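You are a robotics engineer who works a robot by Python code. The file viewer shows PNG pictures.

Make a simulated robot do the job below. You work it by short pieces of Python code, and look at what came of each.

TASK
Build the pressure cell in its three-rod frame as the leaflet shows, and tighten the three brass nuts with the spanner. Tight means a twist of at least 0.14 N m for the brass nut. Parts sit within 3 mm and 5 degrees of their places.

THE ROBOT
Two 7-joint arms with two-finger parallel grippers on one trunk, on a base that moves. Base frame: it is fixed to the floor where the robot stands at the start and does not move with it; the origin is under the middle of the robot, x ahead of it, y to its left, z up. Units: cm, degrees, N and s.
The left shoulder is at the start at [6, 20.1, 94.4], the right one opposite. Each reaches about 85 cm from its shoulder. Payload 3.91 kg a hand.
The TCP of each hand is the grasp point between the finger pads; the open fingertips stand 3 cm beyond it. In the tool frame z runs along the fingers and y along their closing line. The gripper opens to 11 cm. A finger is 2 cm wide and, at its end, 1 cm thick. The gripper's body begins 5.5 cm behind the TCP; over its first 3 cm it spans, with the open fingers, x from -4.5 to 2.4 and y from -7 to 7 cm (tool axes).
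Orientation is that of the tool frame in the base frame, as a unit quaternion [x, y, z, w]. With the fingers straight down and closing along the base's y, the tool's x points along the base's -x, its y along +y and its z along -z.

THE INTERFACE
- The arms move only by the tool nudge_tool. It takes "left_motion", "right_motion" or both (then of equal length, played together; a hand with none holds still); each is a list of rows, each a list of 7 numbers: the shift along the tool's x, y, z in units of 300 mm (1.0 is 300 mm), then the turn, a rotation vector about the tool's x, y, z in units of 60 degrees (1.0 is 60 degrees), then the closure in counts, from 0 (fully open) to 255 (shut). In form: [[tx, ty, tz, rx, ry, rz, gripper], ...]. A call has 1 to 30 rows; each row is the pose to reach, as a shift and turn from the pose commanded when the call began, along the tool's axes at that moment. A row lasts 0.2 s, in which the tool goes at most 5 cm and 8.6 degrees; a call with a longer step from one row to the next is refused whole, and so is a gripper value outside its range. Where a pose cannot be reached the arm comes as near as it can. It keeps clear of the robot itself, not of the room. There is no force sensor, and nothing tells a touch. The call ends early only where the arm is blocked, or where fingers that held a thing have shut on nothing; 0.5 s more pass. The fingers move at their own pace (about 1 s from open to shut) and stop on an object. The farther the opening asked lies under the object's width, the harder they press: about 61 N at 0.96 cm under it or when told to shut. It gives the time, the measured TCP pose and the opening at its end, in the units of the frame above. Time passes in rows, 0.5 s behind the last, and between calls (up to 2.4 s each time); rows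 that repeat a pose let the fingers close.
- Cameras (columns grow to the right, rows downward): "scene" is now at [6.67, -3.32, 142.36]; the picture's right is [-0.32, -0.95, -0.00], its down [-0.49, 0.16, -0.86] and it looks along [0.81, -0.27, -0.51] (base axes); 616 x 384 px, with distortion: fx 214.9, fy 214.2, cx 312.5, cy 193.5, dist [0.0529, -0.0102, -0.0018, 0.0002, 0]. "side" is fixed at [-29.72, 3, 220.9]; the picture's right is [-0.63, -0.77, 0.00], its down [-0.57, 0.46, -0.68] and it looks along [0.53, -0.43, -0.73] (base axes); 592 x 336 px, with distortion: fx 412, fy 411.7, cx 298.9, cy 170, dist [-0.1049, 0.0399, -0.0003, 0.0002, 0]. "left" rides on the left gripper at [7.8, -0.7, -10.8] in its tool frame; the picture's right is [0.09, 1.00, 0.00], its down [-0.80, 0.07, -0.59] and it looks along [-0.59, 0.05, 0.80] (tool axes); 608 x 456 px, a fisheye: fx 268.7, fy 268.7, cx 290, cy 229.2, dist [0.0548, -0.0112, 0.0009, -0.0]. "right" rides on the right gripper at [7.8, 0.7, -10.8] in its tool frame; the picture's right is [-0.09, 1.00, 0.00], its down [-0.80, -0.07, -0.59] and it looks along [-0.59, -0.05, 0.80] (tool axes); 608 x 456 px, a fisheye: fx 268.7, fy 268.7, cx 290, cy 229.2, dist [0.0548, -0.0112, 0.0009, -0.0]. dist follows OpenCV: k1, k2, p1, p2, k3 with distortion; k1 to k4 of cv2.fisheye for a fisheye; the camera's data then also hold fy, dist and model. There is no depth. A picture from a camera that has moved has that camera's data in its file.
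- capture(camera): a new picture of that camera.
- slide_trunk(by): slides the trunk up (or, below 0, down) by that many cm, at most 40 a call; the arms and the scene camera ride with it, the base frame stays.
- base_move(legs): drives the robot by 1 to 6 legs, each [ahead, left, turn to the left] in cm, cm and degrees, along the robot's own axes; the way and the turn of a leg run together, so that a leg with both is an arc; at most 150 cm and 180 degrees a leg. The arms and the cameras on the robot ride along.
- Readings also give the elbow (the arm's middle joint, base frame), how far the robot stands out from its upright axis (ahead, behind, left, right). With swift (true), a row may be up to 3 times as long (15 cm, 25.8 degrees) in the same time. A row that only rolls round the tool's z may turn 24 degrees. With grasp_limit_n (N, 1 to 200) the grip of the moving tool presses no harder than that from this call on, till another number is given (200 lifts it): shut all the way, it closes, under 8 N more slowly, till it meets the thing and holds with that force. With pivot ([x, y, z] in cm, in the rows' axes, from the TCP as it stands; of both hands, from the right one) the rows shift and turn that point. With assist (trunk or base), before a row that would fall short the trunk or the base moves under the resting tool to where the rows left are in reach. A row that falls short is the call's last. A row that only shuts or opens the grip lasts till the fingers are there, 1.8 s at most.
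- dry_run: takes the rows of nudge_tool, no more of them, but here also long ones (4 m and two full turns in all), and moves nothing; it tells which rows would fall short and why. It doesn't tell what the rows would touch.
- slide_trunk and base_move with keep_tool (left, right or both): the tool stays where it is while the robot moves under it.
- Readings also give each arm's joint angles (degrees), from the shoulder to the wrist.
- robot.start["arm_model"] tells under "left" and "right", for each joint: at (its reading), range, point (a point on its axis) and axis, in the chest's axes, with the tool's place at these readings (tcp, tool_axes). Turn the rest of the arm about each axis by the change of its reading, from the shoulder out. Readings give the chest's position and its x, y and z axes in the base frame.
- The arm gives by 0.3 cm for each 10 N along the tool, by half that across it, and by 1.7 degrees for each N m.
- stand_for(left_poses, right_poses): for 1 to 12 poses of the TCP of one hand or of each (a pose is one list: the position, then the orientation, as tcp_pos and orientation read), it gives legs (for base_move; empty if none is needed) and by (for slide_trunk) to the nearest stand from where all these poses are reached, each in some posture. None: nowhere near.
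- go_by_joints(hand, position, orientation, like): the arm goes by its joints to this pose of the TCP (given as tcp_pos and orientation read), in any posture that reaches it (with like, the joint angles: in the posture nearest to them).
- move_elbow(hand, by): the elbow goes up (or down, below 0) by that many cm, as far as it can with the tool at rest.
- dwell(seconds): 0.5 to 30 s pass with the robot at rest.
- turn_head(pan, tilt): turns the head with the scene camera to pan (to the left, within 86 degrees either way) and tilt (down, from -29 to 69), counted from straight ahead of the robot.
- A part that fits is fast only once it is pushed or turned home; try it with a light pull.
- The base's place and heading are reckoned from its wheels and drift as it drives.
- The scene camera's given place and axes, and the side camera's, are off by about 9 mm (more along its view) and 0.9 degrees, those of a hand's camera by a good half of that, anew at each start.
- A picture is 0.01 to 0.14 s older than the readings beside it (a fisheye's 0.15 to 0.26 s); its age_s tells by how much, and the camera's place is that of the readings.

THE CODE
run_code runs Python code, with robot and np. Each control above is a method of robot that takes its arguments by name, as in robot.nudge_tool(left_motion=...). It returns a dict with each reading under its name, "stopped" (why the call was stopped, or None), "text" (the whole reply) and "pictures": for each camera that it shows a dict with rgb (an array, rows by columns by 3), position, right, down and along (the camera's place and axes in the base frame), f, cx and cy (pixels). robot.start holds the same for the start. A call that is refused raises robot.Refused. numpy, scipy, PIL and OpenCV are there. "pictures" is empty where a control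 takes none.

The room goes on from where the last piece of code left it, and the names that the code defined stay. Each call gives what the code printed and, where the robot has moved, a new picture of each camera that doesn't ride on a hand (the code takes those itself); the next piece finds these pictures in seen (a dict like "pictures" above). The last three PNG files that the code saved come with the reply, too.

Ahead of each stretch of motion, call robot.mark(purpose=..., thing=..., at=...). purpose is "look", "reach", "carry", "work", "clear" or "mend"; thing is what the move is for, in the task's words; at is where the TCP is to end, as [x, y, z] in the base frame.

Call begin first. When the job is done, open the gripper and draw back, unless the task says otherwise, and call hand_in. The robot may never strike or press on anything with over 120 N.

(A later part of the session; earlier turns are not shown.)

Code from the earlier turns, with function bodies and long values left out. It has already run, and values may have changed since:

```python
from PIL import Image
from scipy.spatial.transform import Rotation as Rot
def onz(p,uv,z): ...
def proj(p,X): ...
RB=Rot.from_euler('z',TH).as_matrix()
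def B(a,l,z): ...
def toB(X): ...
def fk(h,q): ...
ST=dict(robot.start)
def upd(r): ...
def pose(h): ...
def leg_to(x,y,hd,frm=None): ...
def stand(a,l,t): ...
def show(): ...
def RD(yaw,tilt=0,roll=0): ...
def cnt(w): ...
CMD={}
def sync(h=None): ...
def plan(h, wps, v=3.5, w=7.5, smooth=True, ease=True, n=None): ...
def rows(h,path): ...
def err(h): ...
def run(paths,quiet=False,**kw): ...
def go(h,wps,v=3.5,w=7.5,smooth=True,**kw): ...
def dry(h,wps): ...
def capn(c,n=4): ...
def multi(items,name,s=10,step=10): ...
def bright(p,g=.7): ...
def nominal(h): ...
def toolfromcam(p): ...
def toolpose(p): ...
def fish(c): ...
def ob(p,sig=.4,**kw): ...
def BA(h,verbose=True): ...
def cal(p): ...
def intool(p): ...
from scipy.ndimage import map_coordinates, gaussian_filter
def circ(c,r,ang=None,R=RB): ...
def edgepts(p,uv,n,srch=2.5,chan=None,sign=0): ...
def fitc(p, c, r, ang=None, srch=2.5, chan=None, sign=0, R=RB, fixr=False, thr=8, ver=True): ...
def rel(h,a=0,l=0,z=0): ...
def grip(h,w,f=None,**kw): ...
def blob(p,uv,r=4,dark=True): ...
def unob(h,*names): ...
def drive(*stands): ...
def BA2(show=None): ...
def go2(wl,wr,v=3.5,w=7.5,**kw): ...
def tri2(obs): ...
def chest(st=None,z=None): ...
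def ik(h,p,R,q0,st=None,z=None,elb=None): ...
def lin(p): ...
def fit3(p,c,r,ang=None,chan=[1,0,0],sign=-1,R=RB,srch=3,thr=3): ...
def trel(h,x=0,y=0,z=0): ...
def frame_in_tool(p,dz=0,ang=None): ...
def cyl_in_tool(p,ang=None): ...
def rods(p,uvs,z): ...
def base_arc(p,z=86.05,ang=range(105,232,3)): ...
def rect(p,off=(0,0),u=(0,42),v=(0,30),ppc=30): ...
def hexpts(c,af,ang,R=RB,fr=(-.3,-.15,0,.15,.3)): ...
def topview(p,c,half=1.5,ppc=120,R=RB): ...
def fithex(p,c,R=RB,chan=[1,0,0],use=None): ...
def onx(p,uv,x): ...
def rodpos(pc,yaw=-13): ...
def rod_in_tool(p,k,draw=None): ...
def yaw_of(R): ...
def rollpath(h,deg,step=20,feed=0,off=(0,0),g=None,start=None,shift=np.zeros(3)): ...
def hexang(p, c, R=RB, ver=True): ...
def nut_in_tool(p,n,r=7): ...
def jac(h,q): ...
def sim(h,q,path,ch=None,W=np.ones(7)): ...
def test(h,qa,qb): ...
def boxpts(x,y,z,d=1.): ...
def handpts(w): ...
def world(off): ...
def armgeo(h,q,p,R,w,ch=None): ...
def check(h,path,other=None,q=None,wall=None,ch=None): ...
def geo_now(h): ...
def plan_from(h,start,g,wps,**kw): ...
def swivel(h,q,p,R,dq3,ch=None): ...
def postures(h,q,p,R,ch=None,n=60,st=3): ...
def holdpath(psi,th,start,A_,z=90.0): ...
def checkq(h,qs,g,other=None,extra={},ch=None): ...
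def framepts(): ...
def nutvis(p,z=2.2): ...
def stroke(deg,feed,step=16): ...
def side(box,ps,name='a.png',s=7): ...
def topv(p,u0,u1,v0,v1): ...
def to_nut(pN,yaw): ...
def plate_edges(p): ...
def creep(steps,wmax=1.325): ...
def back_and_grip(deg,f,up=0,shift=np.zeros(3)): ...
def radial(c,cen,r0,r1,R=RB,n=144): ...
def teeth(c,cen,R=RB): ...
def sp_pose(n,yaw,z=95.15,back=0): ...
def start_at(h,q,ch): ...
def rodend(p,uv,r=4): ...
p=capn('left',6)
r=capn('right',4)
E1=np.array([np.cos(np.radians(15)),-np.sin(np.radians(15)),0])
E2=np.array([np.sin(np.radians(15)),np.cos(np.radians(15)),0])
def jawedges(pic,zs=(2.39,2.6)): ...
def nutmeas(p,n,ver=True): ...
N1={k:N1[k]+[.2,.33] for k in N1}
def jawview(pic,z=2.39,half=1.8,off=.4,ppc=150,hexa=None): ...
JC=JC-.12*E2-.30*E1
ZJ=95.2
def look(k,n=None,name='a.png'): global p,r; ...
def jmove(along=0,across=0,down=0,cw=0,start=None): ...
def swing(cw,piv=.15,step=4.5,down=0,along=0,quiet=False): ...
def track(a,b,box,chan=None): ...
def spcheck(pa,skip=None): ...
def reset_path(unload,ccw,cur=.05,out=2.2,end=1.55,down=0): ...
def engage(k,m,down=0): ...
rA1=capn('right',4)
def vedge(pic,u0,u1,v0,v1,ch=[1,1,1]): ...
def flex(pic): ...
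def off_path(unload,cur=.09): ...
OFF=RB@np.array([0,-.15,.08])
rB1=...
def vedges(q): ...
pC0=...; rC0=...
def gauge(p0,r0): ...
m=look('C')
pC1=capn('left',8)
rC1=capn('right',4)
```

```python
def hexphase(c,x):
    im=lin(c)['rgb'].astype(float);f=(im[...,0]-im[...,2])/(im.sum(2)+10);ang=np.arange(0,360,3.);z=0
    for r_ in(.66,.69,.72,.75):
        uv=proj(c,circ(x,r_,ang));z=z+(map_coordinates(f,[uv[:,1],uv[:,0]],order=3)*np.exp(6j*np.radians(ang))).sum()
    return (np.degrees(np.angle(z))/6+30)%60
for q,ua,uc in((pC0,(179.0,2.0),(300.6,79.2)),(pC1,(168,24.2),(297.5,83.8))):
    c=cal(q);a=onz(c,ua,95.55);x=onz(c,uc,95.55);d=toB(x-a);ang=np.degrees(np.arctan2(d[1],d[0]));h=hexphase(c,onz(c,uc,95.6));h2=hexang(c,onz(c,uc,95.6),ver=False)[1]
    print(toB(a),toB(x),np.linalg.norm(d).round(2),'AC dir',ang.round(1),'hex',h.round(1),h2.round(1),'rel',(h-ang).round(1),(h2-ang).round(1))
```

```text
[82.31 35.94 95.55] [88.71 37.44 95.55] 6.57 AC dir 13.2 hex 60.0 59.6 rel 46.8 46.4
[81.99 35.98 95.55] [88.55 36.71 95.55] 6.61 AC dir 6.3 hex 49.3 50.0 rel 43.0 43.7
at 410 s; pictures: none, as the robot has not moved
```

```python
def relC(q):
    c=cal(q);ua=rodend(q,proj(c,B(*N1['A'],95.55)),8);uc=rodend(q,(300,83),8);a=onz(c,ua,95.55);x=onz(c,uc,95.55);d=toB(x-a);ang=np.degrees(np.arctan2(d[1],d[0]));h=hexphase(c,onz(c,uc,95.6));print('AC',np.linalg.norm(d).round(2),'dir',ang.round(1),'rel',((h-ang)%60).round(1))
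def frameyaw(q):
    c=cal(q);im=q['rgb'].astype(float);msk=((im[...,0]>1.8*im[...,2]+10)&(im[...,0]>im[...,1]));ub=np.nonzero(msk[52:58,215:290])[1];uc=np.nonzero(msk[46:51,320:400])[1];print('  right cam u: B',(ub.min()+ub.max())/2+215,'C',(uc.min()+uc.max())/2+320)
for q in(rA1,rC0,rC1): frameyaw(q)
check('left',plan('left',[(*sp_pose(N1['C'],-12,ZJ),None)]))
swing(-16,piv=.2,down=-.05)
grip('right',0,60);m=look('C');gauge(pC0,rC0);frameyaw(r)
swing(-16,piv=.2)
m=look('C');gauge(pC0,rC0);frameyaw(r)
```

```text
right cam u: B 240.5 C 351.5
  right cam u: B 247.0 C 358.0
  right cam u: B 258.0 C 369.5
{'wall': (7.9, 'upper', 7)}
  q end [-18.05  66.88 -38.69  44.25  15.53  75.21 -14.07] min [-22.  62. -39.  44.   7.  70. -52.] max [-18.  67. -31.  54.  16.  75. -14.] elbow [ 65.18  35.35 126.04]
left at [93.85 32.39 97.87] err [ 0.18 -0.24  0.03] [-0.12 -0.11 -0.42] w 1.29 elb [ 63.58  34.53 127.97] q [-21.3, 63.5, -32.2, 50.7, 9.1, 71.6, -42.5]
right at [81.39 34.19 89.89] err [-0.01  0.03 -0.01] [ 0.26 -0.23  0.04] w 0.73 elb [ 67.63  -6.44 113.35] q [7.2, 81.6, 30.3, 98.2, -41.5, -39.8, 144.5]
nut [88.36 38.12 95.6 ] normal 6.5 | along 1.01 across 0.486 dz -0.17 dyaw 7.6 yaw -46.1
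  flex 0.068 | right cam: B [-0.35 -0.69] rodC [-0.05 -0.56] room [-0.73 -0.45] | right err [-0.01  0.03 -0.01] [ 0.26 -0.23  0.04]
  right cam u: B 246.5 C 356.5
left at [94.93 34.41 97.83] err [ 0.13  0.19 -0.01] [-0.11 -0.01 -0.21] w 1.3 elb [ 64.59  34.88 127.12] q [-19.4, 65.2, -34.6, 46.8, 11.6, 73.9, -28.8]
nut [89.01 37.67 95.6 ] normal 12.3 | along -0.016 across 0.151 dz -0.14 dyaw -2.8 yaw -29.8
  flex 0.138 | right cam: B [-7.13  0.67] rodC [-5.92 -1.8 ] room [-0.76 -0.48] | right err [ 0.13 -0.    0.04] [ 0.31 -0.18 -0.05]
  right cam u: B 239.5 C 348.0
at 413 s; pictures: scene, side, a.png
```

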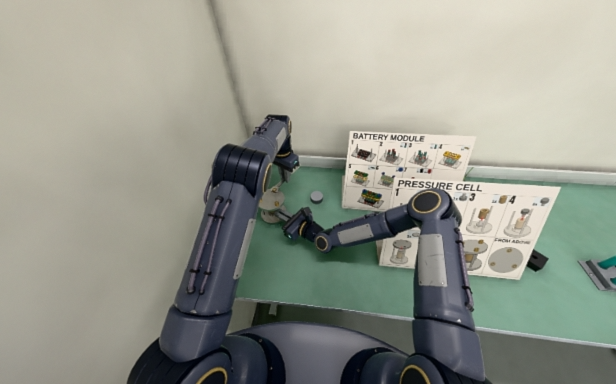

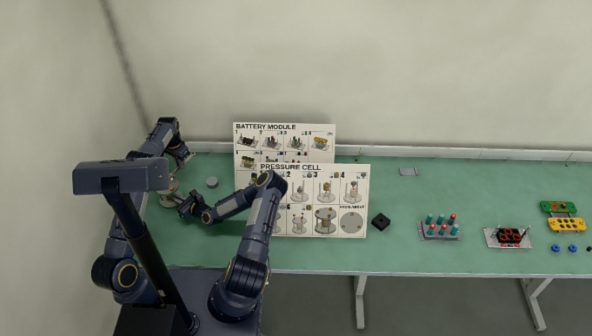

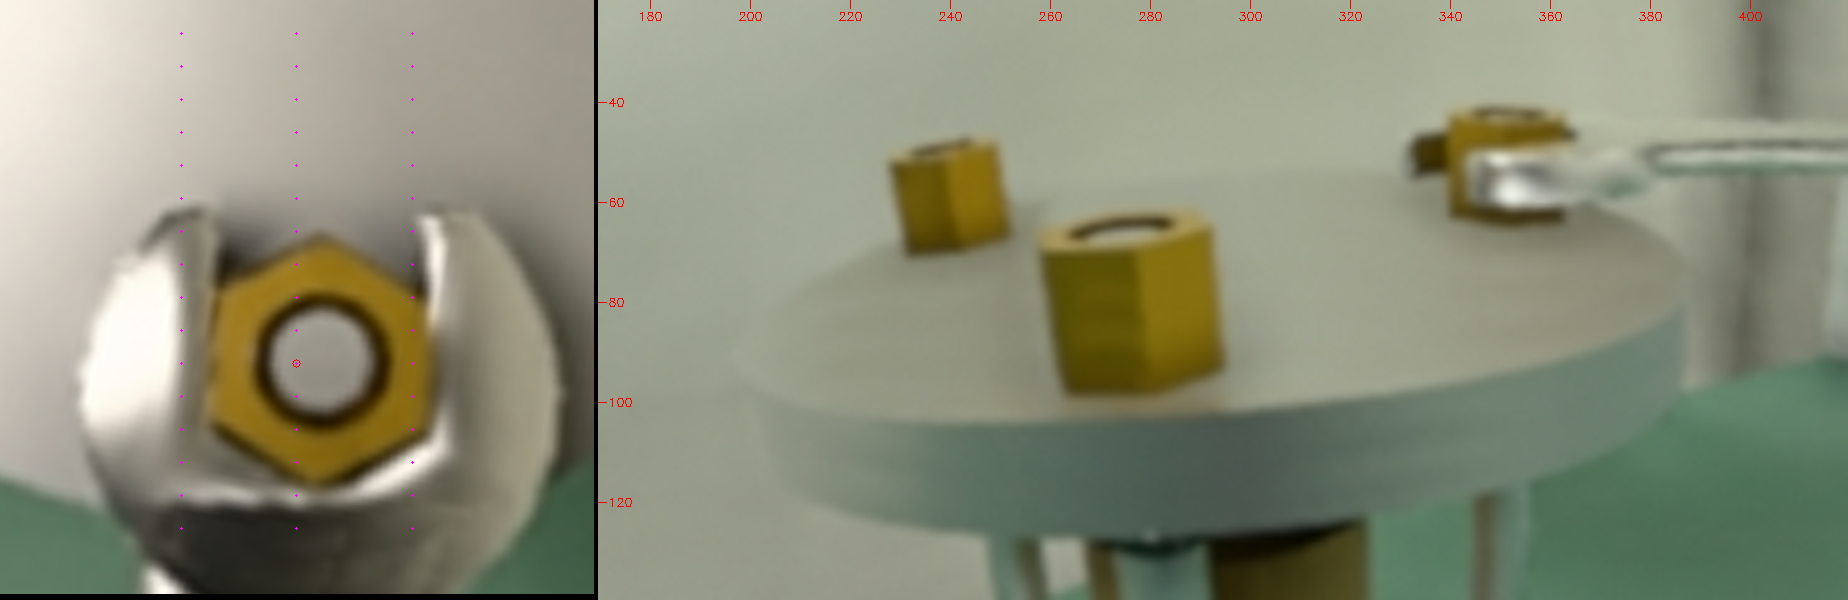

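```python
def nutmeas(p,n,ver=True):
    c=cal(p);u=proj(c,B(n[0],n[1],95.55));im=p['rgb'].astype(float);f=np.clip((im[...,0]-im[...,2])/(im.sum(2)+10)-.09,0,.08);yy,xx=np.mgrid[:im.shape[0],:im.shape[1]]
    for i in range(3): w=f*(np.hypot(xx-u[0],yy-u[1])<30-4*i);u=np.array([(w*xx).sum(),(w*yy).sum()])/w.sum()
    x=onz(c,u,95.6);x,ang=hexang(c,x,ver=False);t,R=toolpose(p);v=(x-t)@R-JC
    da=(ang+15-yaw_of(R)+30)%60-30
    if ver: print('nut',toB(x),'normal',round(ang,1),'| along',round(v@E1,3),'across',round(v@E2,3),'dz',round(v[2],2),'dyaw',round(da,1),'yaw',round(yaw_of(R),1))
    return toB(x),ang,np.array([v@E1,v@E2,v[2]]),da
swing(-17,piv=.12,down=.08)
m=look('C');gauge(pC0,rC0);frameyaw(r);pC2=p;rC2=r
```

```text
left at [95.68 36.45 97.84] err [0.22 0.3  0.08] [ 0.    0.   -0.07] w 1.3 elb [ 65.02  35.37 126.67] q [-17.8, 66.1, -37.1, 44.4, 13.9, 75.2, -14.3]
nut [88.98 37.81 95.6 ] normal 28.9 | along -0.013 across 0.157 dz -0.16 dyaw -3.4 yaw -12.7
  flex 0.187 | right cam: B [-7.43  0.69] rodC [-6.22 -1.72] room [-2.46  0.35] | right err [ 0.12 -0.01  0.04] [ 0.31 -0.18 -0.05]
  right cam u: B 239.0 C 348.5
at 414 s; pictures: scene, side, a.png
```

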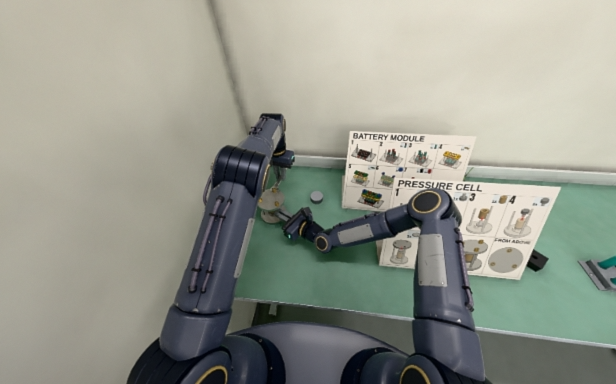

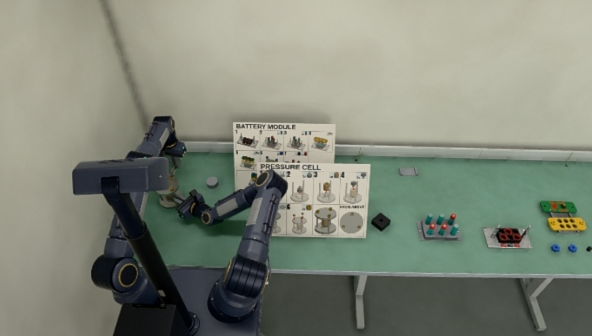

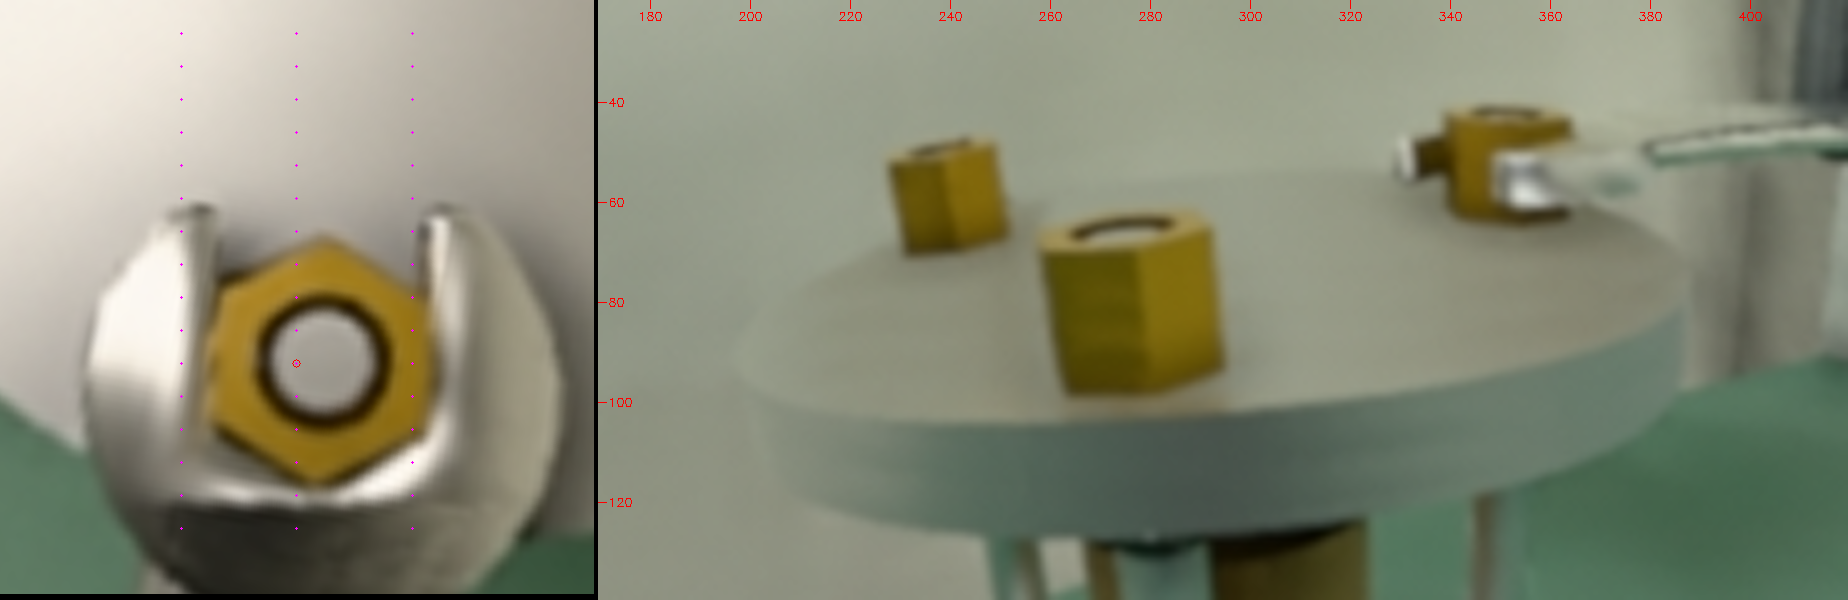

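```python
def swing(cw,piv=.15,step=4.5,down=0,along=0,quiet=False,shift=None):
    p0,R0=CMD['left'];o=JC+piv*E1;n=int(np.ceil(abs(cw)/step));pa=[]
    if along: p0=p0+R0@E1*along;pa.append((p0,R0,0))
    if shift is not None: p0=p0+RB@np.array(shift)
    for i in range(1,n+1):
        R=R0@Rot.from_euler('z',cw*i/n,degrees=True).as_matrix();pa.append((p0+R0@o-R@o+R0[:,2]*down*i/n,R,0))
    run({'left':pa},quiet=quiet)
print('cmd pivot',toB(CMD['left'][0]+CMD['left'][1]@(JC+.1*E1)))
swing(22,piv=.1,shift=[0,.38,0])
m=look('C');gauge(pC0,rC0);frameyaw(r)
```

```text
cmd pivot [88.69 37.39 95.37]
left at [94.65 34.2  97.83] err [0.15 0.12 0.07] [-0.2  -0.47  2.91] w 1.3 elb [ 64.68  34.63 127.68] q [-20.0, 64.7, -35.2, 48.1, 12.2, 72.8, -31.1]
nut [88.78 37.43 95.6 ] normal 17.3 | along 0.027 across -0.122 dz -0.24 dyaw 4.0 yaw -31.7
  flex -0.113 | right cam: B [-3.   -0.03] rodC [-1.71 -0.91] room [-0.63 -0.69] | right err [-0.13 -0.1   0.06] [ 0.25 -0.11  0.12]
  right cam u: B 244.0 C 353.0
at 416 s; pictures: scene, side, a.png
```

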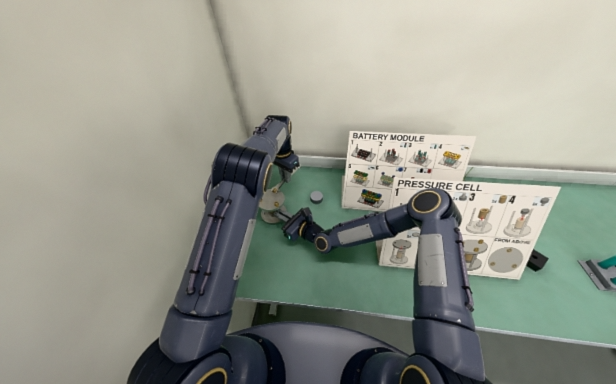

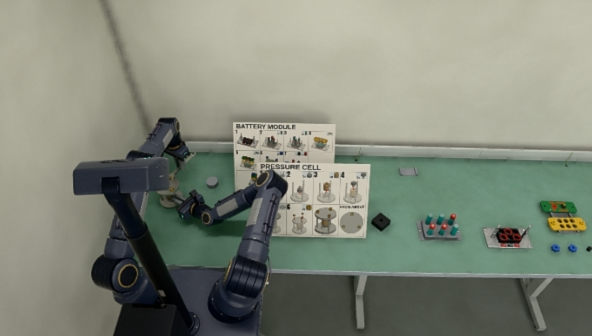

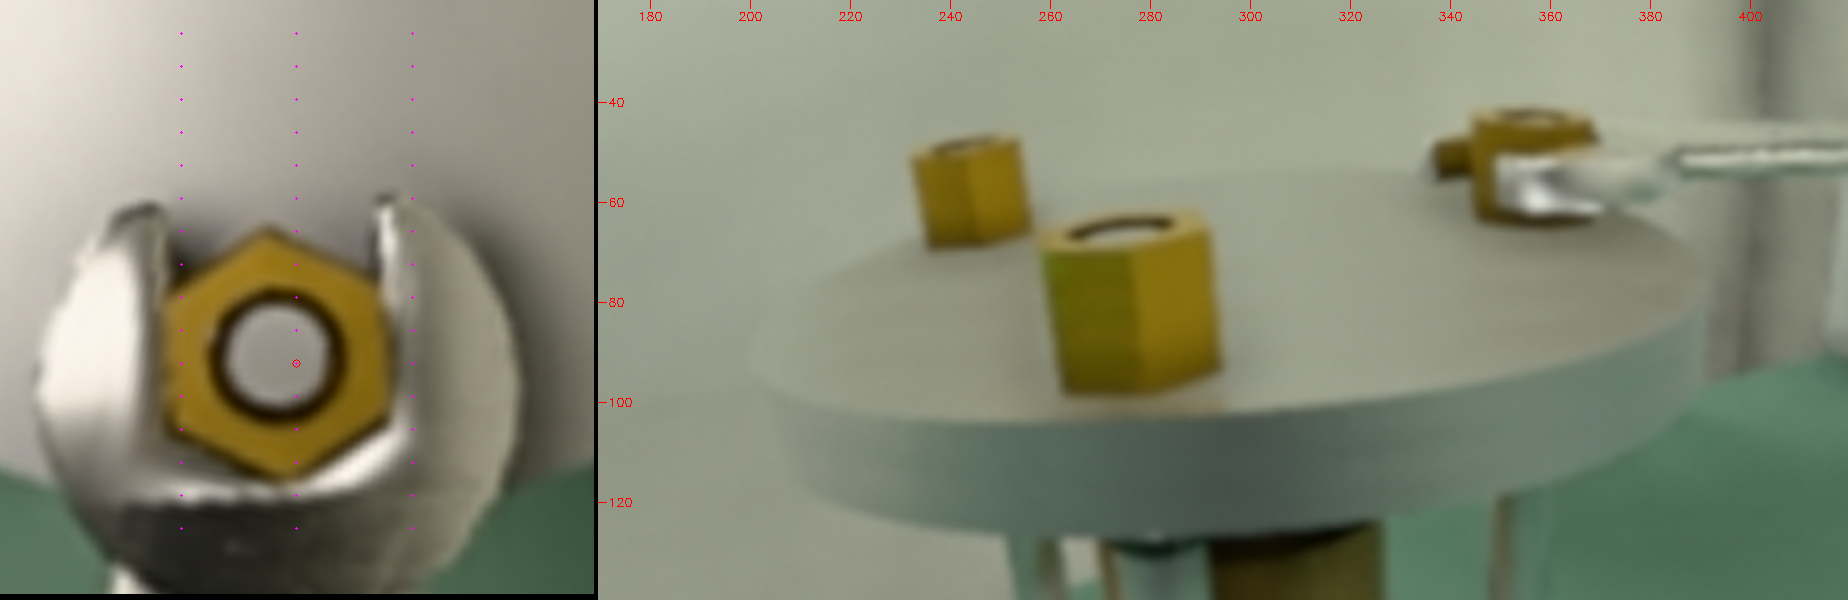

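```python
check('left',plan('left',[(*sp_pose(N1['C'],5,ZJ),None),(*sp_pose(N1['C'],42,ZJ),None)]));spcheck([(*sp_pose(N1['C'],42,ZJ),0)],'C')
robot.mark(purpose='mend',thing='third brass nut',at=[float(x) for x in sp_pose(N1['C'],40,ZJ)[0]])
swing(-50,piv=.1,step=6.3)
m=look('C');gauge(pC0,rC0);frameyaw(r);vedges(r)
swing(-25,piv=.1,step=6.3)
m=look('C');gauge(pC0,rC0);frameyaw(r);vedges(r);pC3=p;rC3=r
```

```text
{'wall': (5.9, 'body', 11)}
  q end [-18.42  64.11 -48.66  52.55  23.72  72.36  29.54] min [-20.  64. -49.  45.  12.  72. -30.] max [-17.  67. -35.  53.  24.  75.  30.] elbow [ 64.49  35.91 127.53]
clear: wall, right hand, nuts [5.9 5.9 4.1]
left at [95.29 39.8  97.72] err [ 0.04 -0.05 -0.04] [-0.46 -0.12  0.87] w 1.29 elb [ 65.17  36.33 126.67] q [-16.5, 65.1, -42.1, 46.4, 18.5, 74.7, 9.0]
nut [88.9  37.85 95.6 ] normal 58.9 | along -0.017 across 0.068 dz -0.26 dyaw -2.3 yaw 16.2
  flex 0.029 | right cam: B [-8.87  1.04] rodC [-7.27 -2.18] room [ 0.43 -1.34] | right err [ 0.1  -0.09 -0.11] [ 0.07 -0.07  0.05]
  right cam u: B 238.0 C 348.5
   plate under L/front/right 123.21 127.78 111.38 A top 63.42 C top 40.19 base 234.95
left at [93.87 42.41 97.8 ] err [ 0.12 -0.01  0.04] [-0.41 -0.05  1.05] w 1.29 elb [ 64.42  35.98 127.66] q [-18.1, 63.4, -48.5, 52.6, 23.8, 72.4, 28.4]
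nut [88.86 37.87 95.6 ] normal 24.4 | along -0.013 across 0.059 dz -0.22 dyaw -2.1 yaw 41.4
  flex 0.056 | right cam: B [-8.95  1.09] rodC [-7.23 -1.81] room [-0.35 -0.96] | right err [ 0.1  -0.09 -0.11] [ 0.24 -0.12 -0.04]
  right cam u: B 237.5 C 351.5
   plate under L/front/right 123.26 127.77 111.28 A top 63.4 C top 40.21 base 235.16
at 419 s; pictures: scene, side, a.png
```

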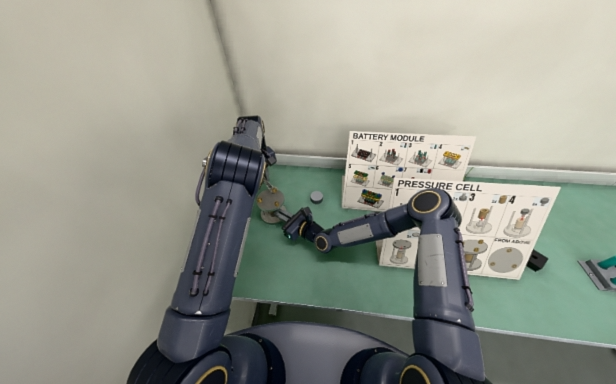

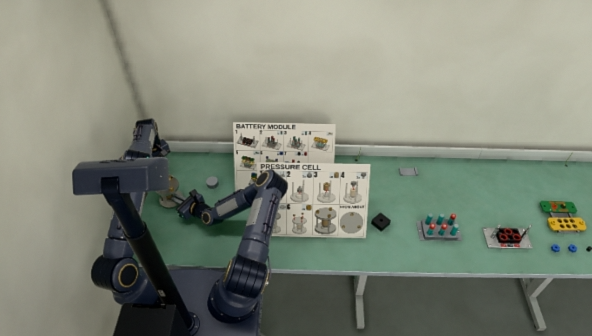

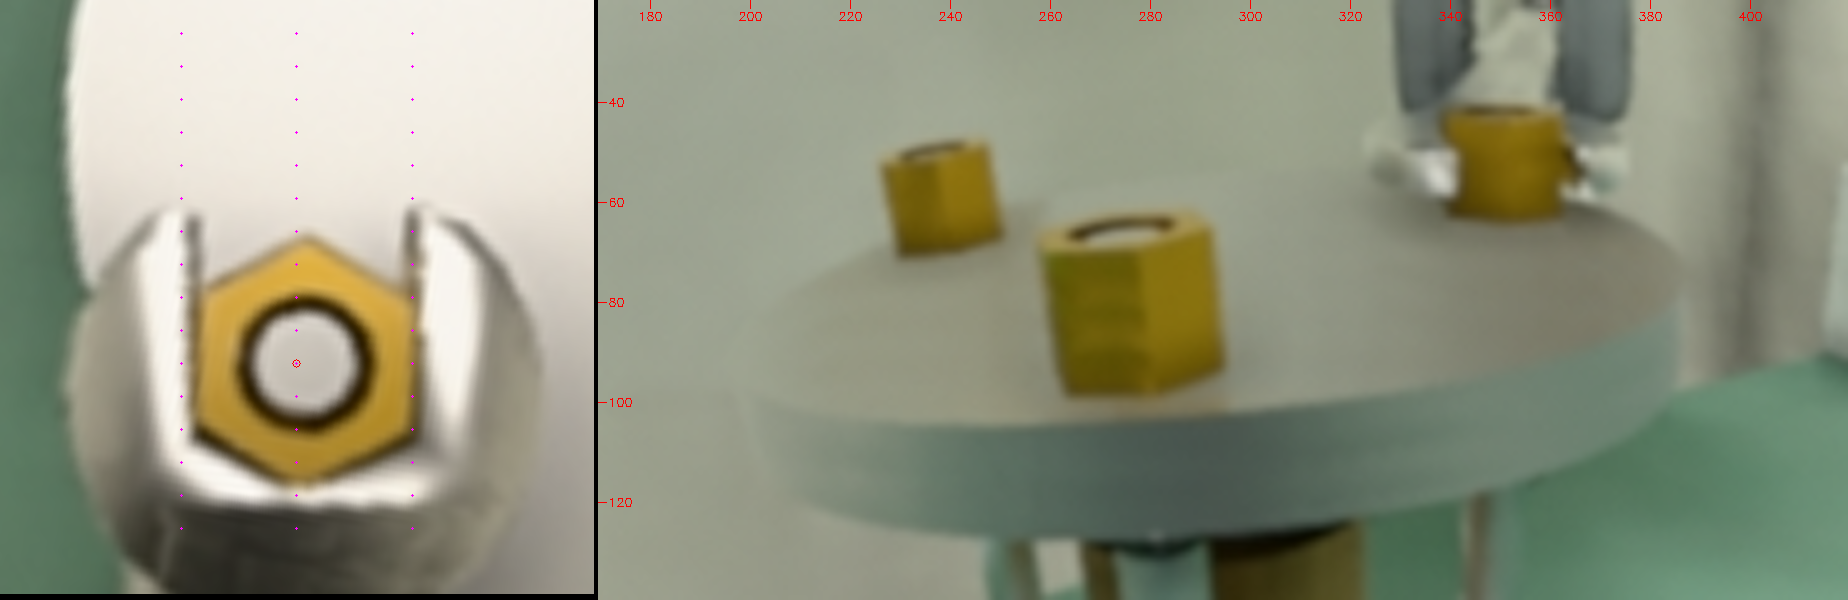

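```python
robot.mark(purpose='work',thing='third brass nut',at=[float(x) for x in sp_pose(N1['C'],-28,ZJ)[0]])
def follow(r0):
    d=track(r0,r,(222,42,262,58),[1,0,-1]);return d[0]
for d in(45,12,10,8,8):
    swing(d,piv=.1,step=6.3 if d>20 else 4.5)
    m=look('C');gauge(pC0,rC3)
    if follow(rC3)>1.5: break
pC4=p;rC4=r
```

```text
left at [95.66 37.61 97.78] err [0.09 0.13 0.02] [-0.04 -0.25  1.41] w 1.29 elb [ 65.42  35.58 126.64] q [-17.2, 66.0, -39.2, 44.7, 15.7, 74.9, -6.9]
nut [88.83 37.75 95.6 ] normal 45.7 | along 0.058 across -0.071 dz -0.25 dyaw 3.9 yaw -3.2
  flex -0.106 | right cam: B [0.51 0.1 ] rodC [ 0.12 -0.23] room [-2.34  1.63] | right err [ 0.09 -0.09 -0.11] [ 0.3  -0.19 -0.21]
left at [95.48 36.18 97.75] err [ 0.12  0.12 -0.01] [-0.01 -0.47  1.77] w 1.29 elb [ 64.9   35.7  126.98] q [-18.2, 65.5, -36.9, 45.7, 13.7, 74.0, -16.4]
nut [88.9  37.61 95.6 ] normal 34.2 | along 0.06 across -0.085 dz -0.29 dyaw 4.1 yaw -14.9
  flex -0.122 | right cam: B [ 2.59 -0.47] rodC [1.99 0.52] room [-2.61  1.7 ] | right err [ 0.02  0.08 -0.09] [ 0.36 -0.23 -0.04]
at 422 s; pictures: scene, side, a.png
```

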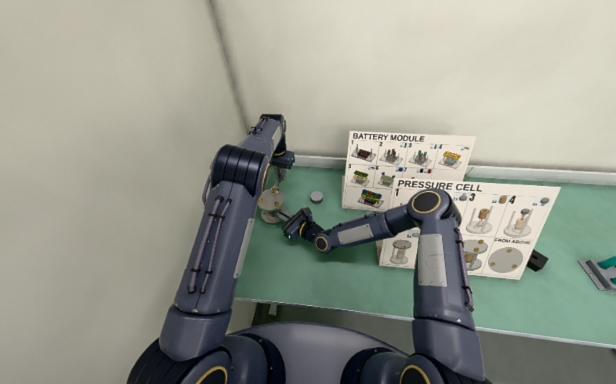

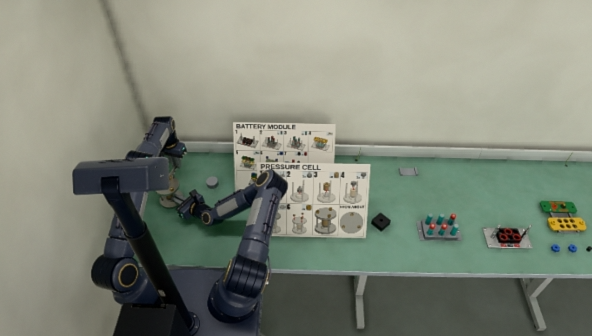

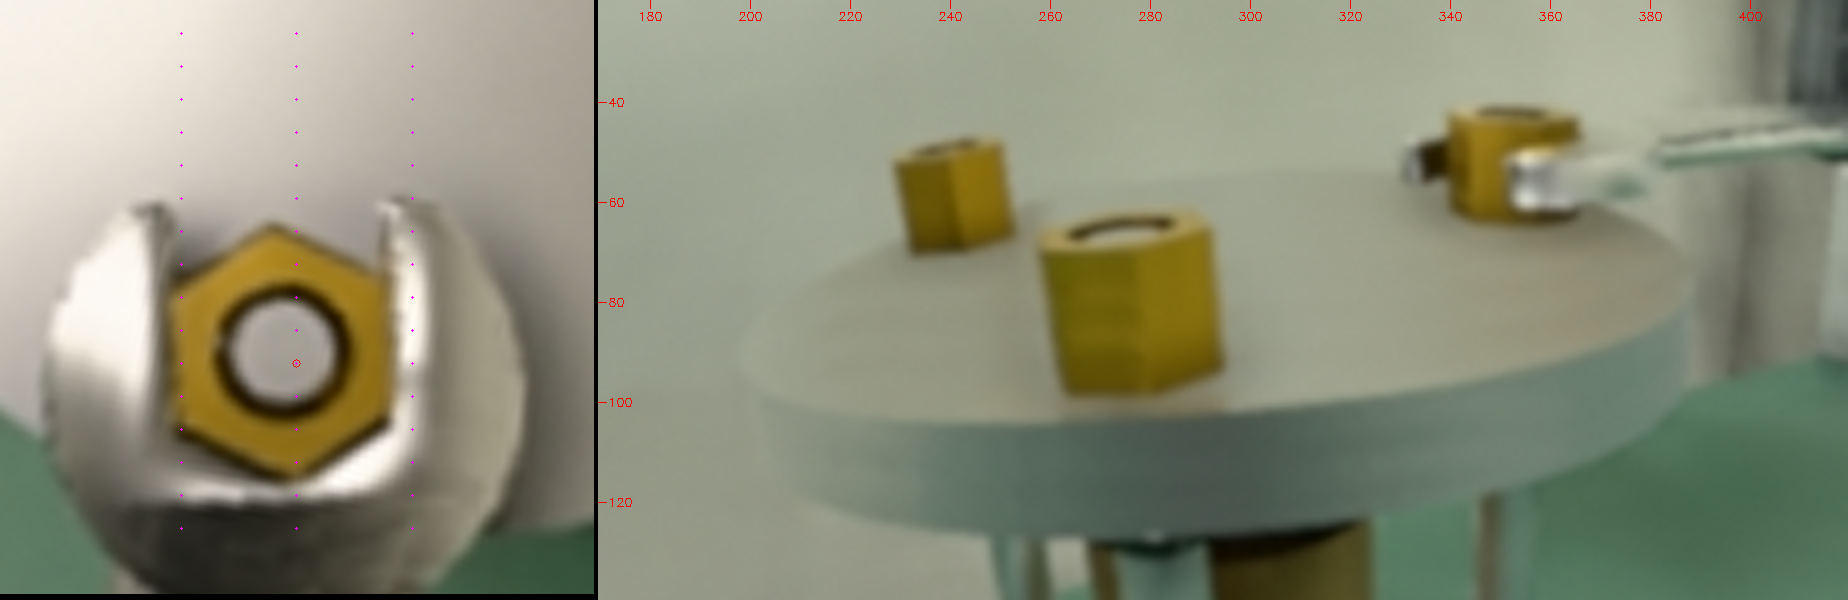

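```python
N1['A']=np.array([82.48,35.88]);N1['B']=np.array([83.95,42.25]);N1['C']=np.array([88.8,37.7])
pa=off_path(5.8,.06);del pa[1]
t1,R1=sp_pose(N1['A'],170.2,ZJ,2.6);t2,_=sp_pose(N1['A'],170.2,ZJ,1.75);s0_=pa[-1][0]
wp=[(s0_+[0,0,2.6]+RB@np.array([-.8,.6,0]),RD(3),None),(B(86,41,101.2),RD(80),None),(t1+[0,0,2.4]+RB@np.array([1.2,1.5,0]),RD(155),None),(t1+OFF,R1,None)]
pa+=plan_from('left',pa[-1][:2],0,wp,w=8.4,v=2.5,ease=False)+[(t2+OFF,R1,0)];print(len(pa))
b=spcheck(pa[:3],'C');b2=spcheck(pa[3:-1]);q_,_=check('left',pa,other=geo_now('right'))
if min(b.min(),b2.min())>.7:
    robot.mark(purpose='reach',thing='second brass nut',at=[float(x) for x in sp_pose(N1['A'],170.2,ZJ)[0]])
    run({'left':pa});m=look('A');print(flex(p));frameyaw(r)
```

```text
26
clear: wall, right hand, nuts [9.  6.2 4.5]
clear: wall, right hand, nuts [5.5 2.  1. ]
{'o_fing': (5.0, 'fing', 25), 'o_body': (2.1, 'fing', 24), 'o_cam': (1.8, 'body', 25), 'wall': (7.9, 'upper', 25)}
  q end [-57.61  62.62 -78.22 105.86  48.4   60.08 137.16] min [-59.  54. -79.  32.  14.  59. -13.] max [-14.  71. -37. 108.  48.  82. 137.] elbow [ 51.35  21.74 133.72]
left at [74.08 36.49 97.61] err [ 0.06 -0.   -0.06] [-0.19 -0.17  0.07] w 1.29 elb [ 51.21  21.31 133.46] q [-58.0, 63.2, -79.7, 106.4, 49.7, 60.8, 135.7]
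nut [82.58 35.7  95.6 ] normal 34.6 | along 1.813 across 0.106 dz -0.35 dyaw -0.7 yaw 170.3
-1.514
  right cam u: B 241.5 C 354.0
at 427 s; pictures: scene, side, a.png
```

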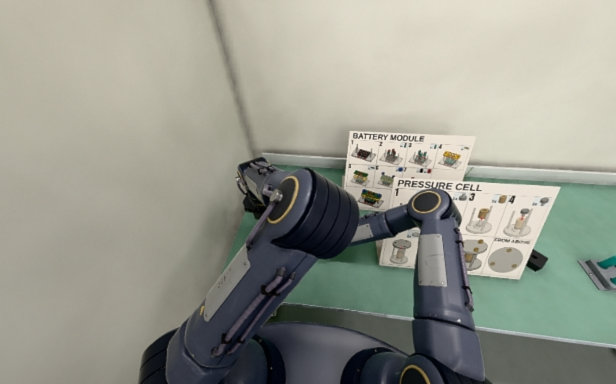

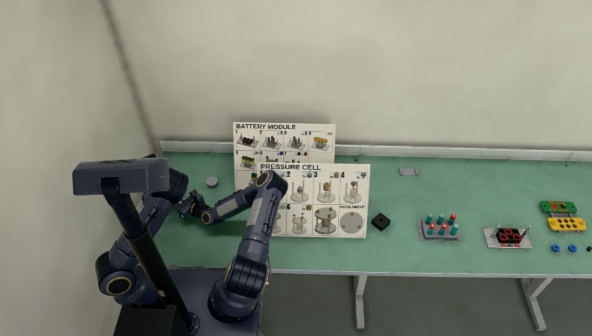

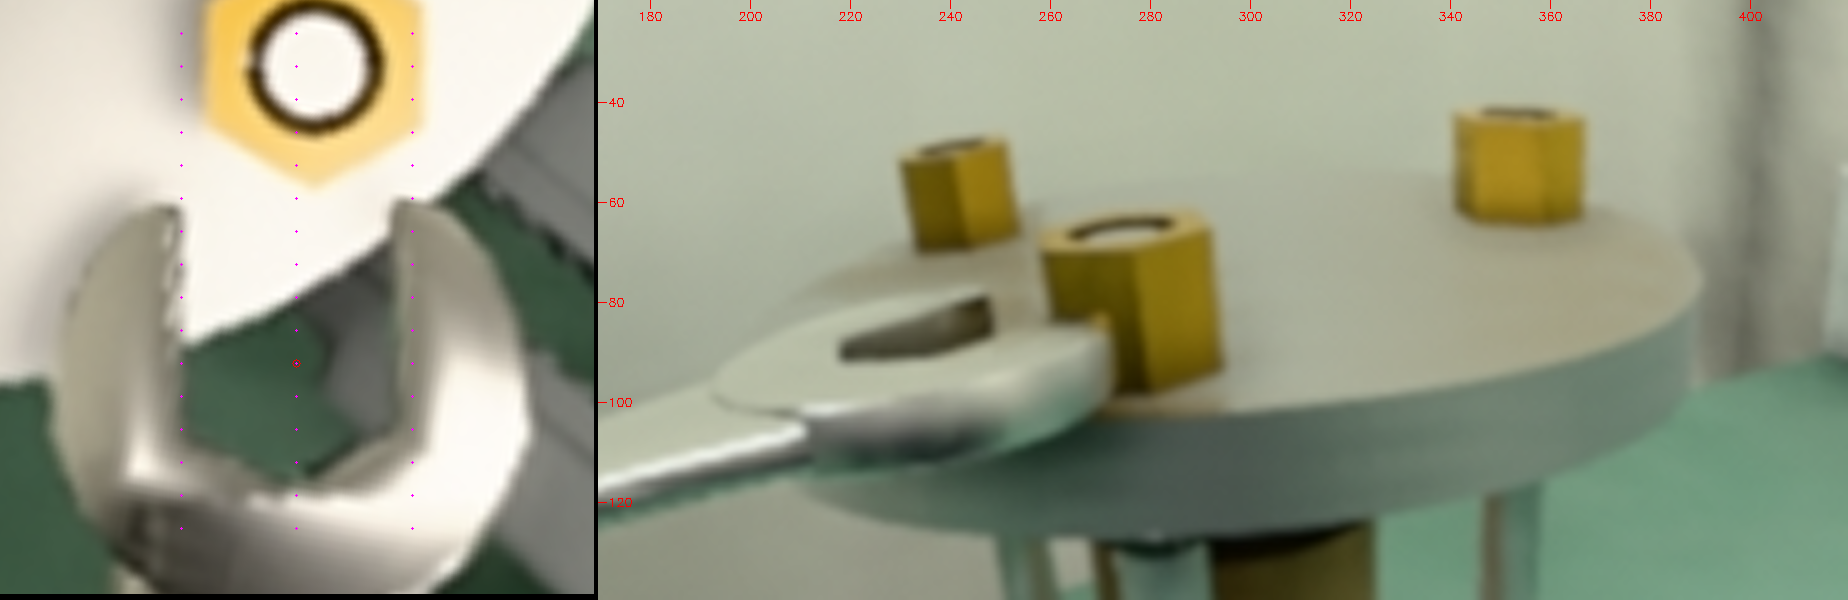

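```python
JC=JC-.043*E2-.03*E1
go('left',[jmove(.33,.15,-.18)],v=.5)
m=look('A');Image.open('a.png').save('b.png')
if abs(m[2][1])<.13:
    m,ok=engage('A',m);print(ok,flex(p));pA3=p;rA3=r
```

```text
left at [74.36 36.41 97.74] err [-0.    0.04 -0.11] [-0.08 -0.14  0.07] w 1.29 elb [ 51.48  21.24 133.53] q [-57.8, 63.4, -79.7, 105.7, 49.5, 61.2, 136.1]
nut [82.62 35.62 95.6 ] normal 34.2 | along 1.531 across 0.068 dz -0.23 dyaw -1.2 yaw 170.3
nut [82.5  35.71 95.6 ] normal 34.7 | along 0.877 across -0.023 dz -0.31 dyaw -0.0 yaw 169.7
nut [82.38 35.76 95.6 ] normal 34.5 | along 0.122 across 0.001 dz -0.25 dyaw -0.1 yaw 169.6
True -1.494
at 430 s; pictures: scene, side, b.png, a.png
```

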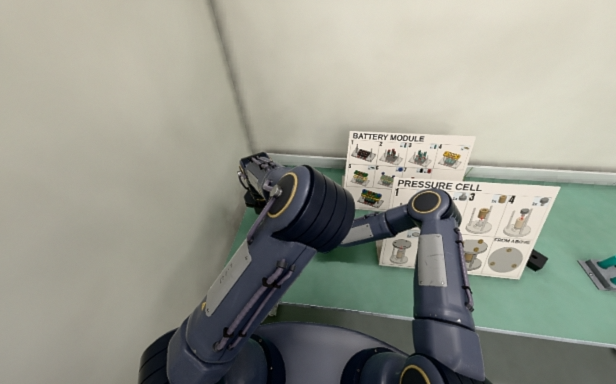

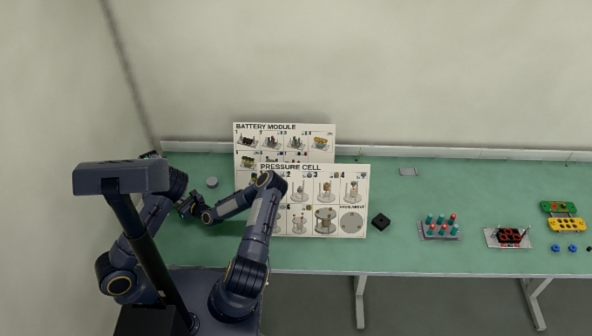

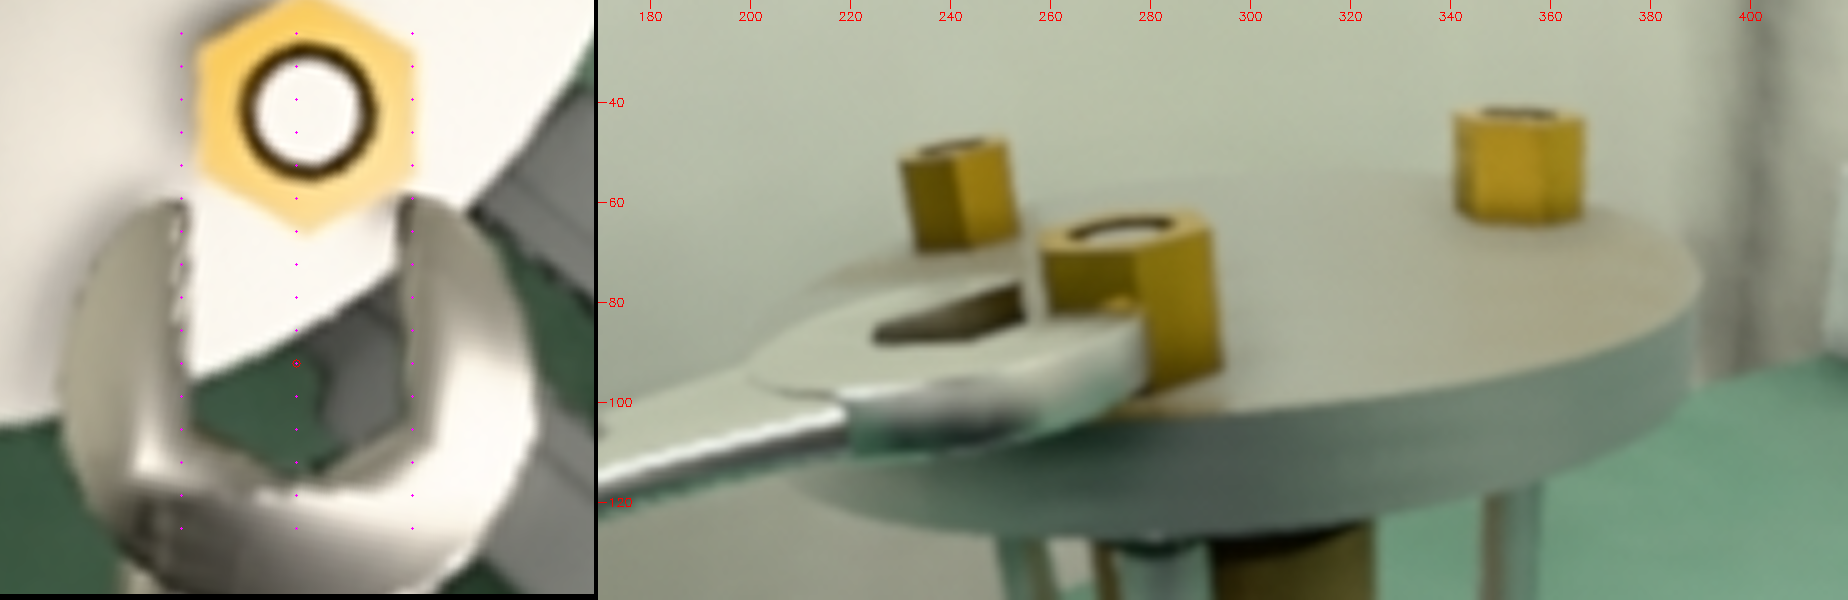

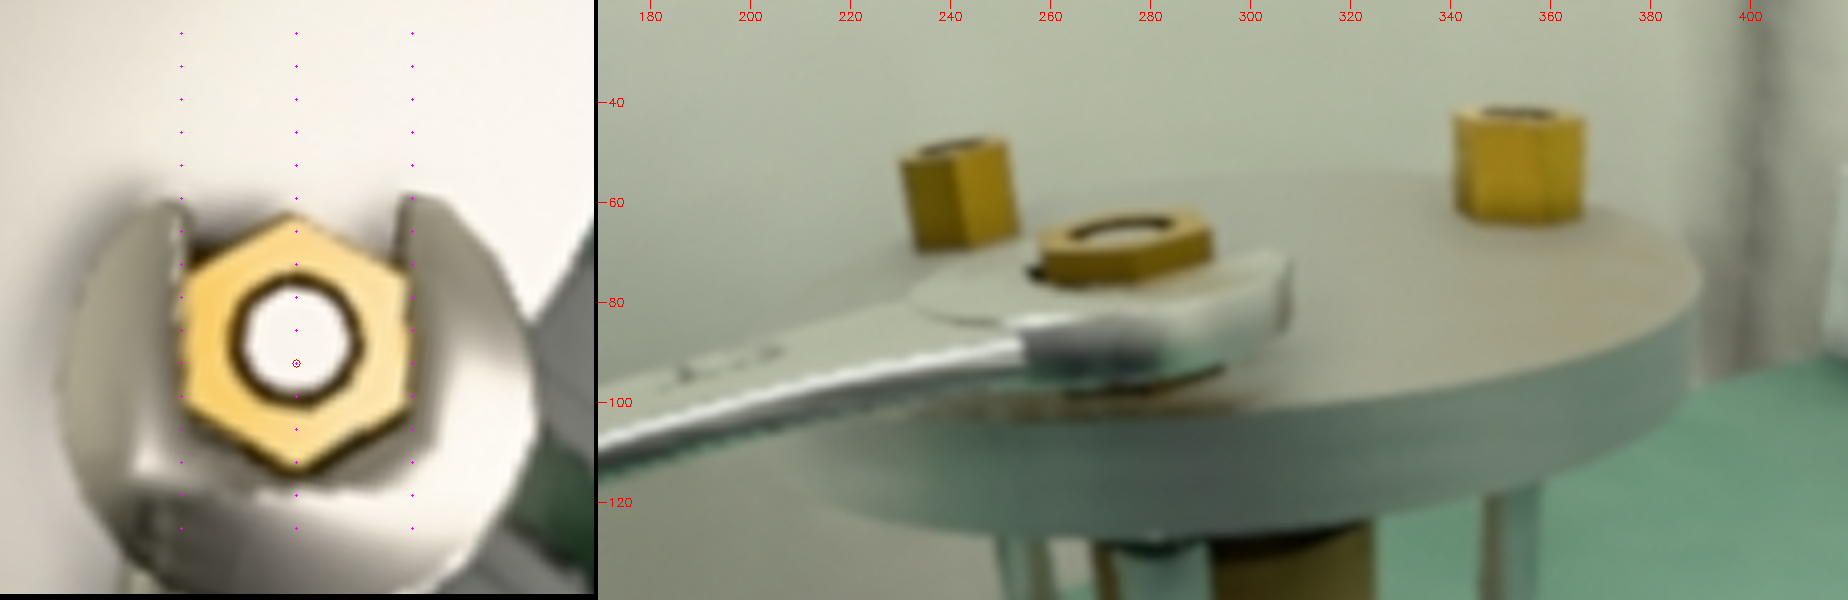

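```python
robot.mark(purpose='work',thing='second brass nut',at=[float(x) for x in sp_pose(N1['A'],135,ZJ)[0]])
grip('right',0,25,quiet=True);rA3=capn('right',4)
def follow(r0): return track(r0,r,(338,130,366,178))[0]
for d in(12,10,10,10,9,9):
    swing(d,piv=.1,down=-.03)
    m=look('A');gauge(pA3,rA3)
    if follow(rA3)>1.2: break
pA4=p;rA4=r
```

```text
left at [76.03 38.08 97.74] err [-0.15  0.16 -0.14] [-0.04  0.23  1.3 ] w 1.3 elb [ 53.18  23.11 133.39] q [-53.2, 61.3, -77.1, 101.9, 46.1, 60.9, 125.5]
nut [82.38 35.9  95.6 ] normal 27.3 | along 0.063 across -0.059 dz -0.28 dyaw 3.7 yaw 158.6
  flex -0.061 | right cam: B [ 3.22 -1.08] rodC [2.86 0.58] room [-1.37 -9.24] | right err [-0.08  0.17 -0.05] [ 0.06 -0.08 -0.11]
at 431 s; pictures: scene, side, a.png
```

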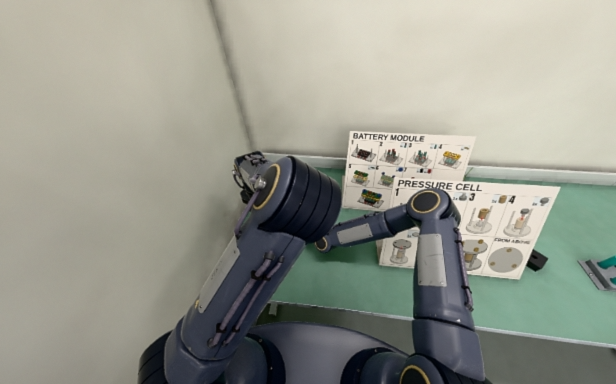

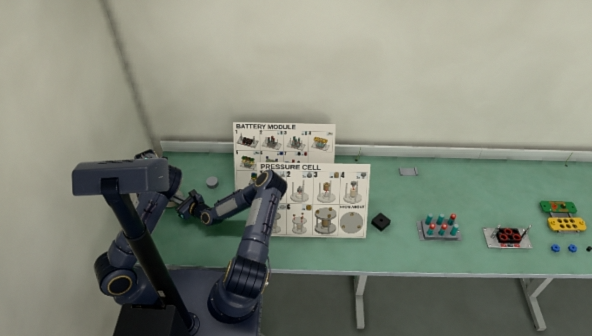

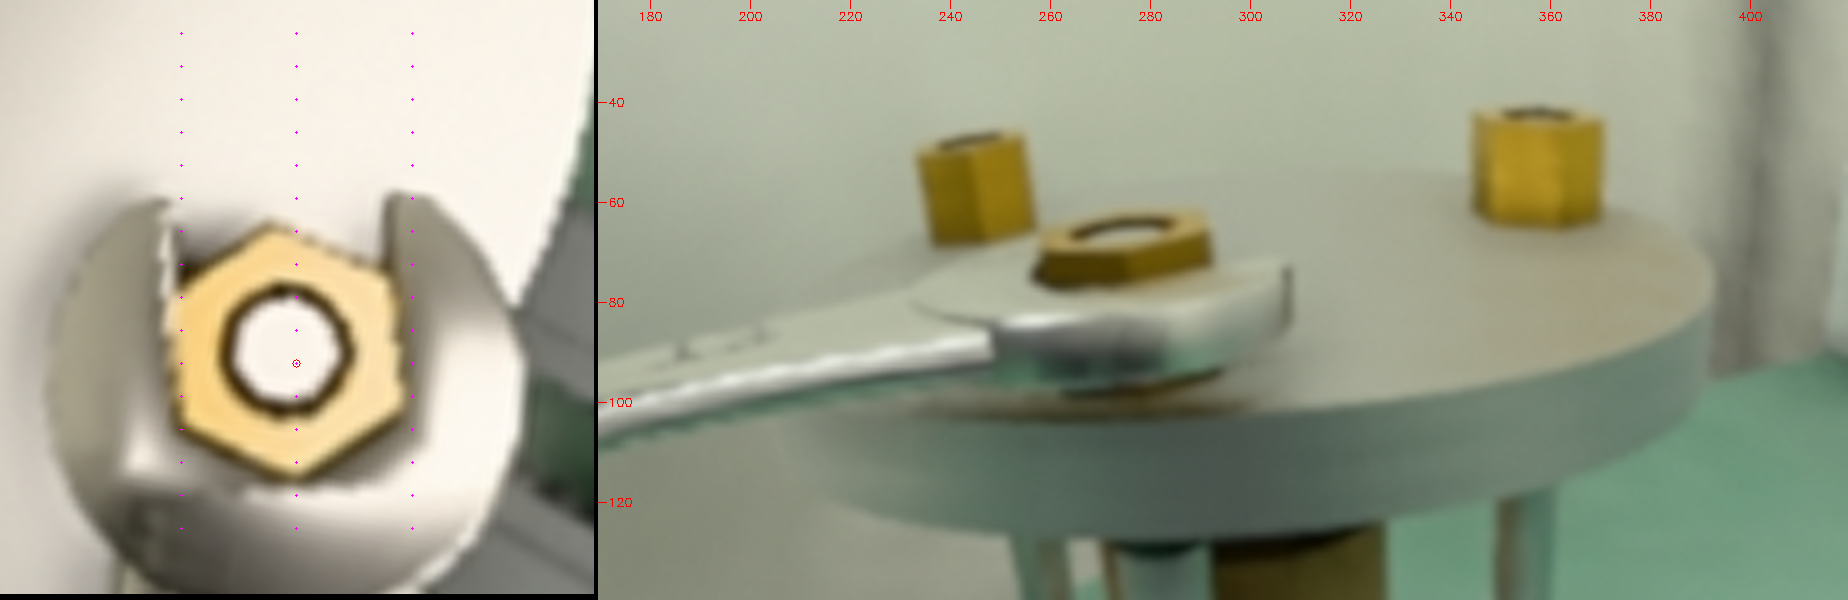

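```python
p0,R0=CMD['left'];o=JC+.08*E1
pa=[(p0+R0@o-R@o,R,0) for R in [R0@Rot.from_euler('z',a,degrees=True).as_matrix() for a in(2,5.5,9)]]
run({'left':pa,'right':[(*CMD['right'],0)]},grasp_limit_n=60)
m=look('A');gauge(pA3,rA3);frameyaw(r);pA5=p;rA5=r
mB=nutmeas(p,N1['B']+[.3,0])
```

```text
left at [76.44 39.15 97.74] err [-0.19  0.26 -0.14] [-0.02  0.23  1.21] w 1.3 elb [ 53.98  24.31 133.99] q [-51.3, 60.0, -76.1, 101.1, 44.4, 60.1, 116.5]
right at [81.4  34.44 89.83] err [-0.01  0.28 -0.07] [ 0.04  0.01 -0.37] w 0.71 elb [ 68.18  -6.16 113.59] q [6.8, 81.6, 30.3, 97.9, -40.7, -39.8, 144.2]
nut [82.43 36.02 95.6 ] normal 18.9 | along 0.064 across -0.078 dz -0.3 dyaw 4.3 yaw 149.6
  flex -0.087 | right cam: B [ 5.98 -1.66] rodC [5.39 1.76] room [13.81 -7.75] | right err [-0.01  0.28 -0.07] [ 0.04  0.01 -0.37]
  right cam u: B 247.5 C 361.0
nut [84.56 42.21 95.6 ] normal 30.1 | along 0.472 across -6.614 dz -0.31 dyaw 15.5 yaw 149.6
at 432 s; pictures: scene, side, a.png
```

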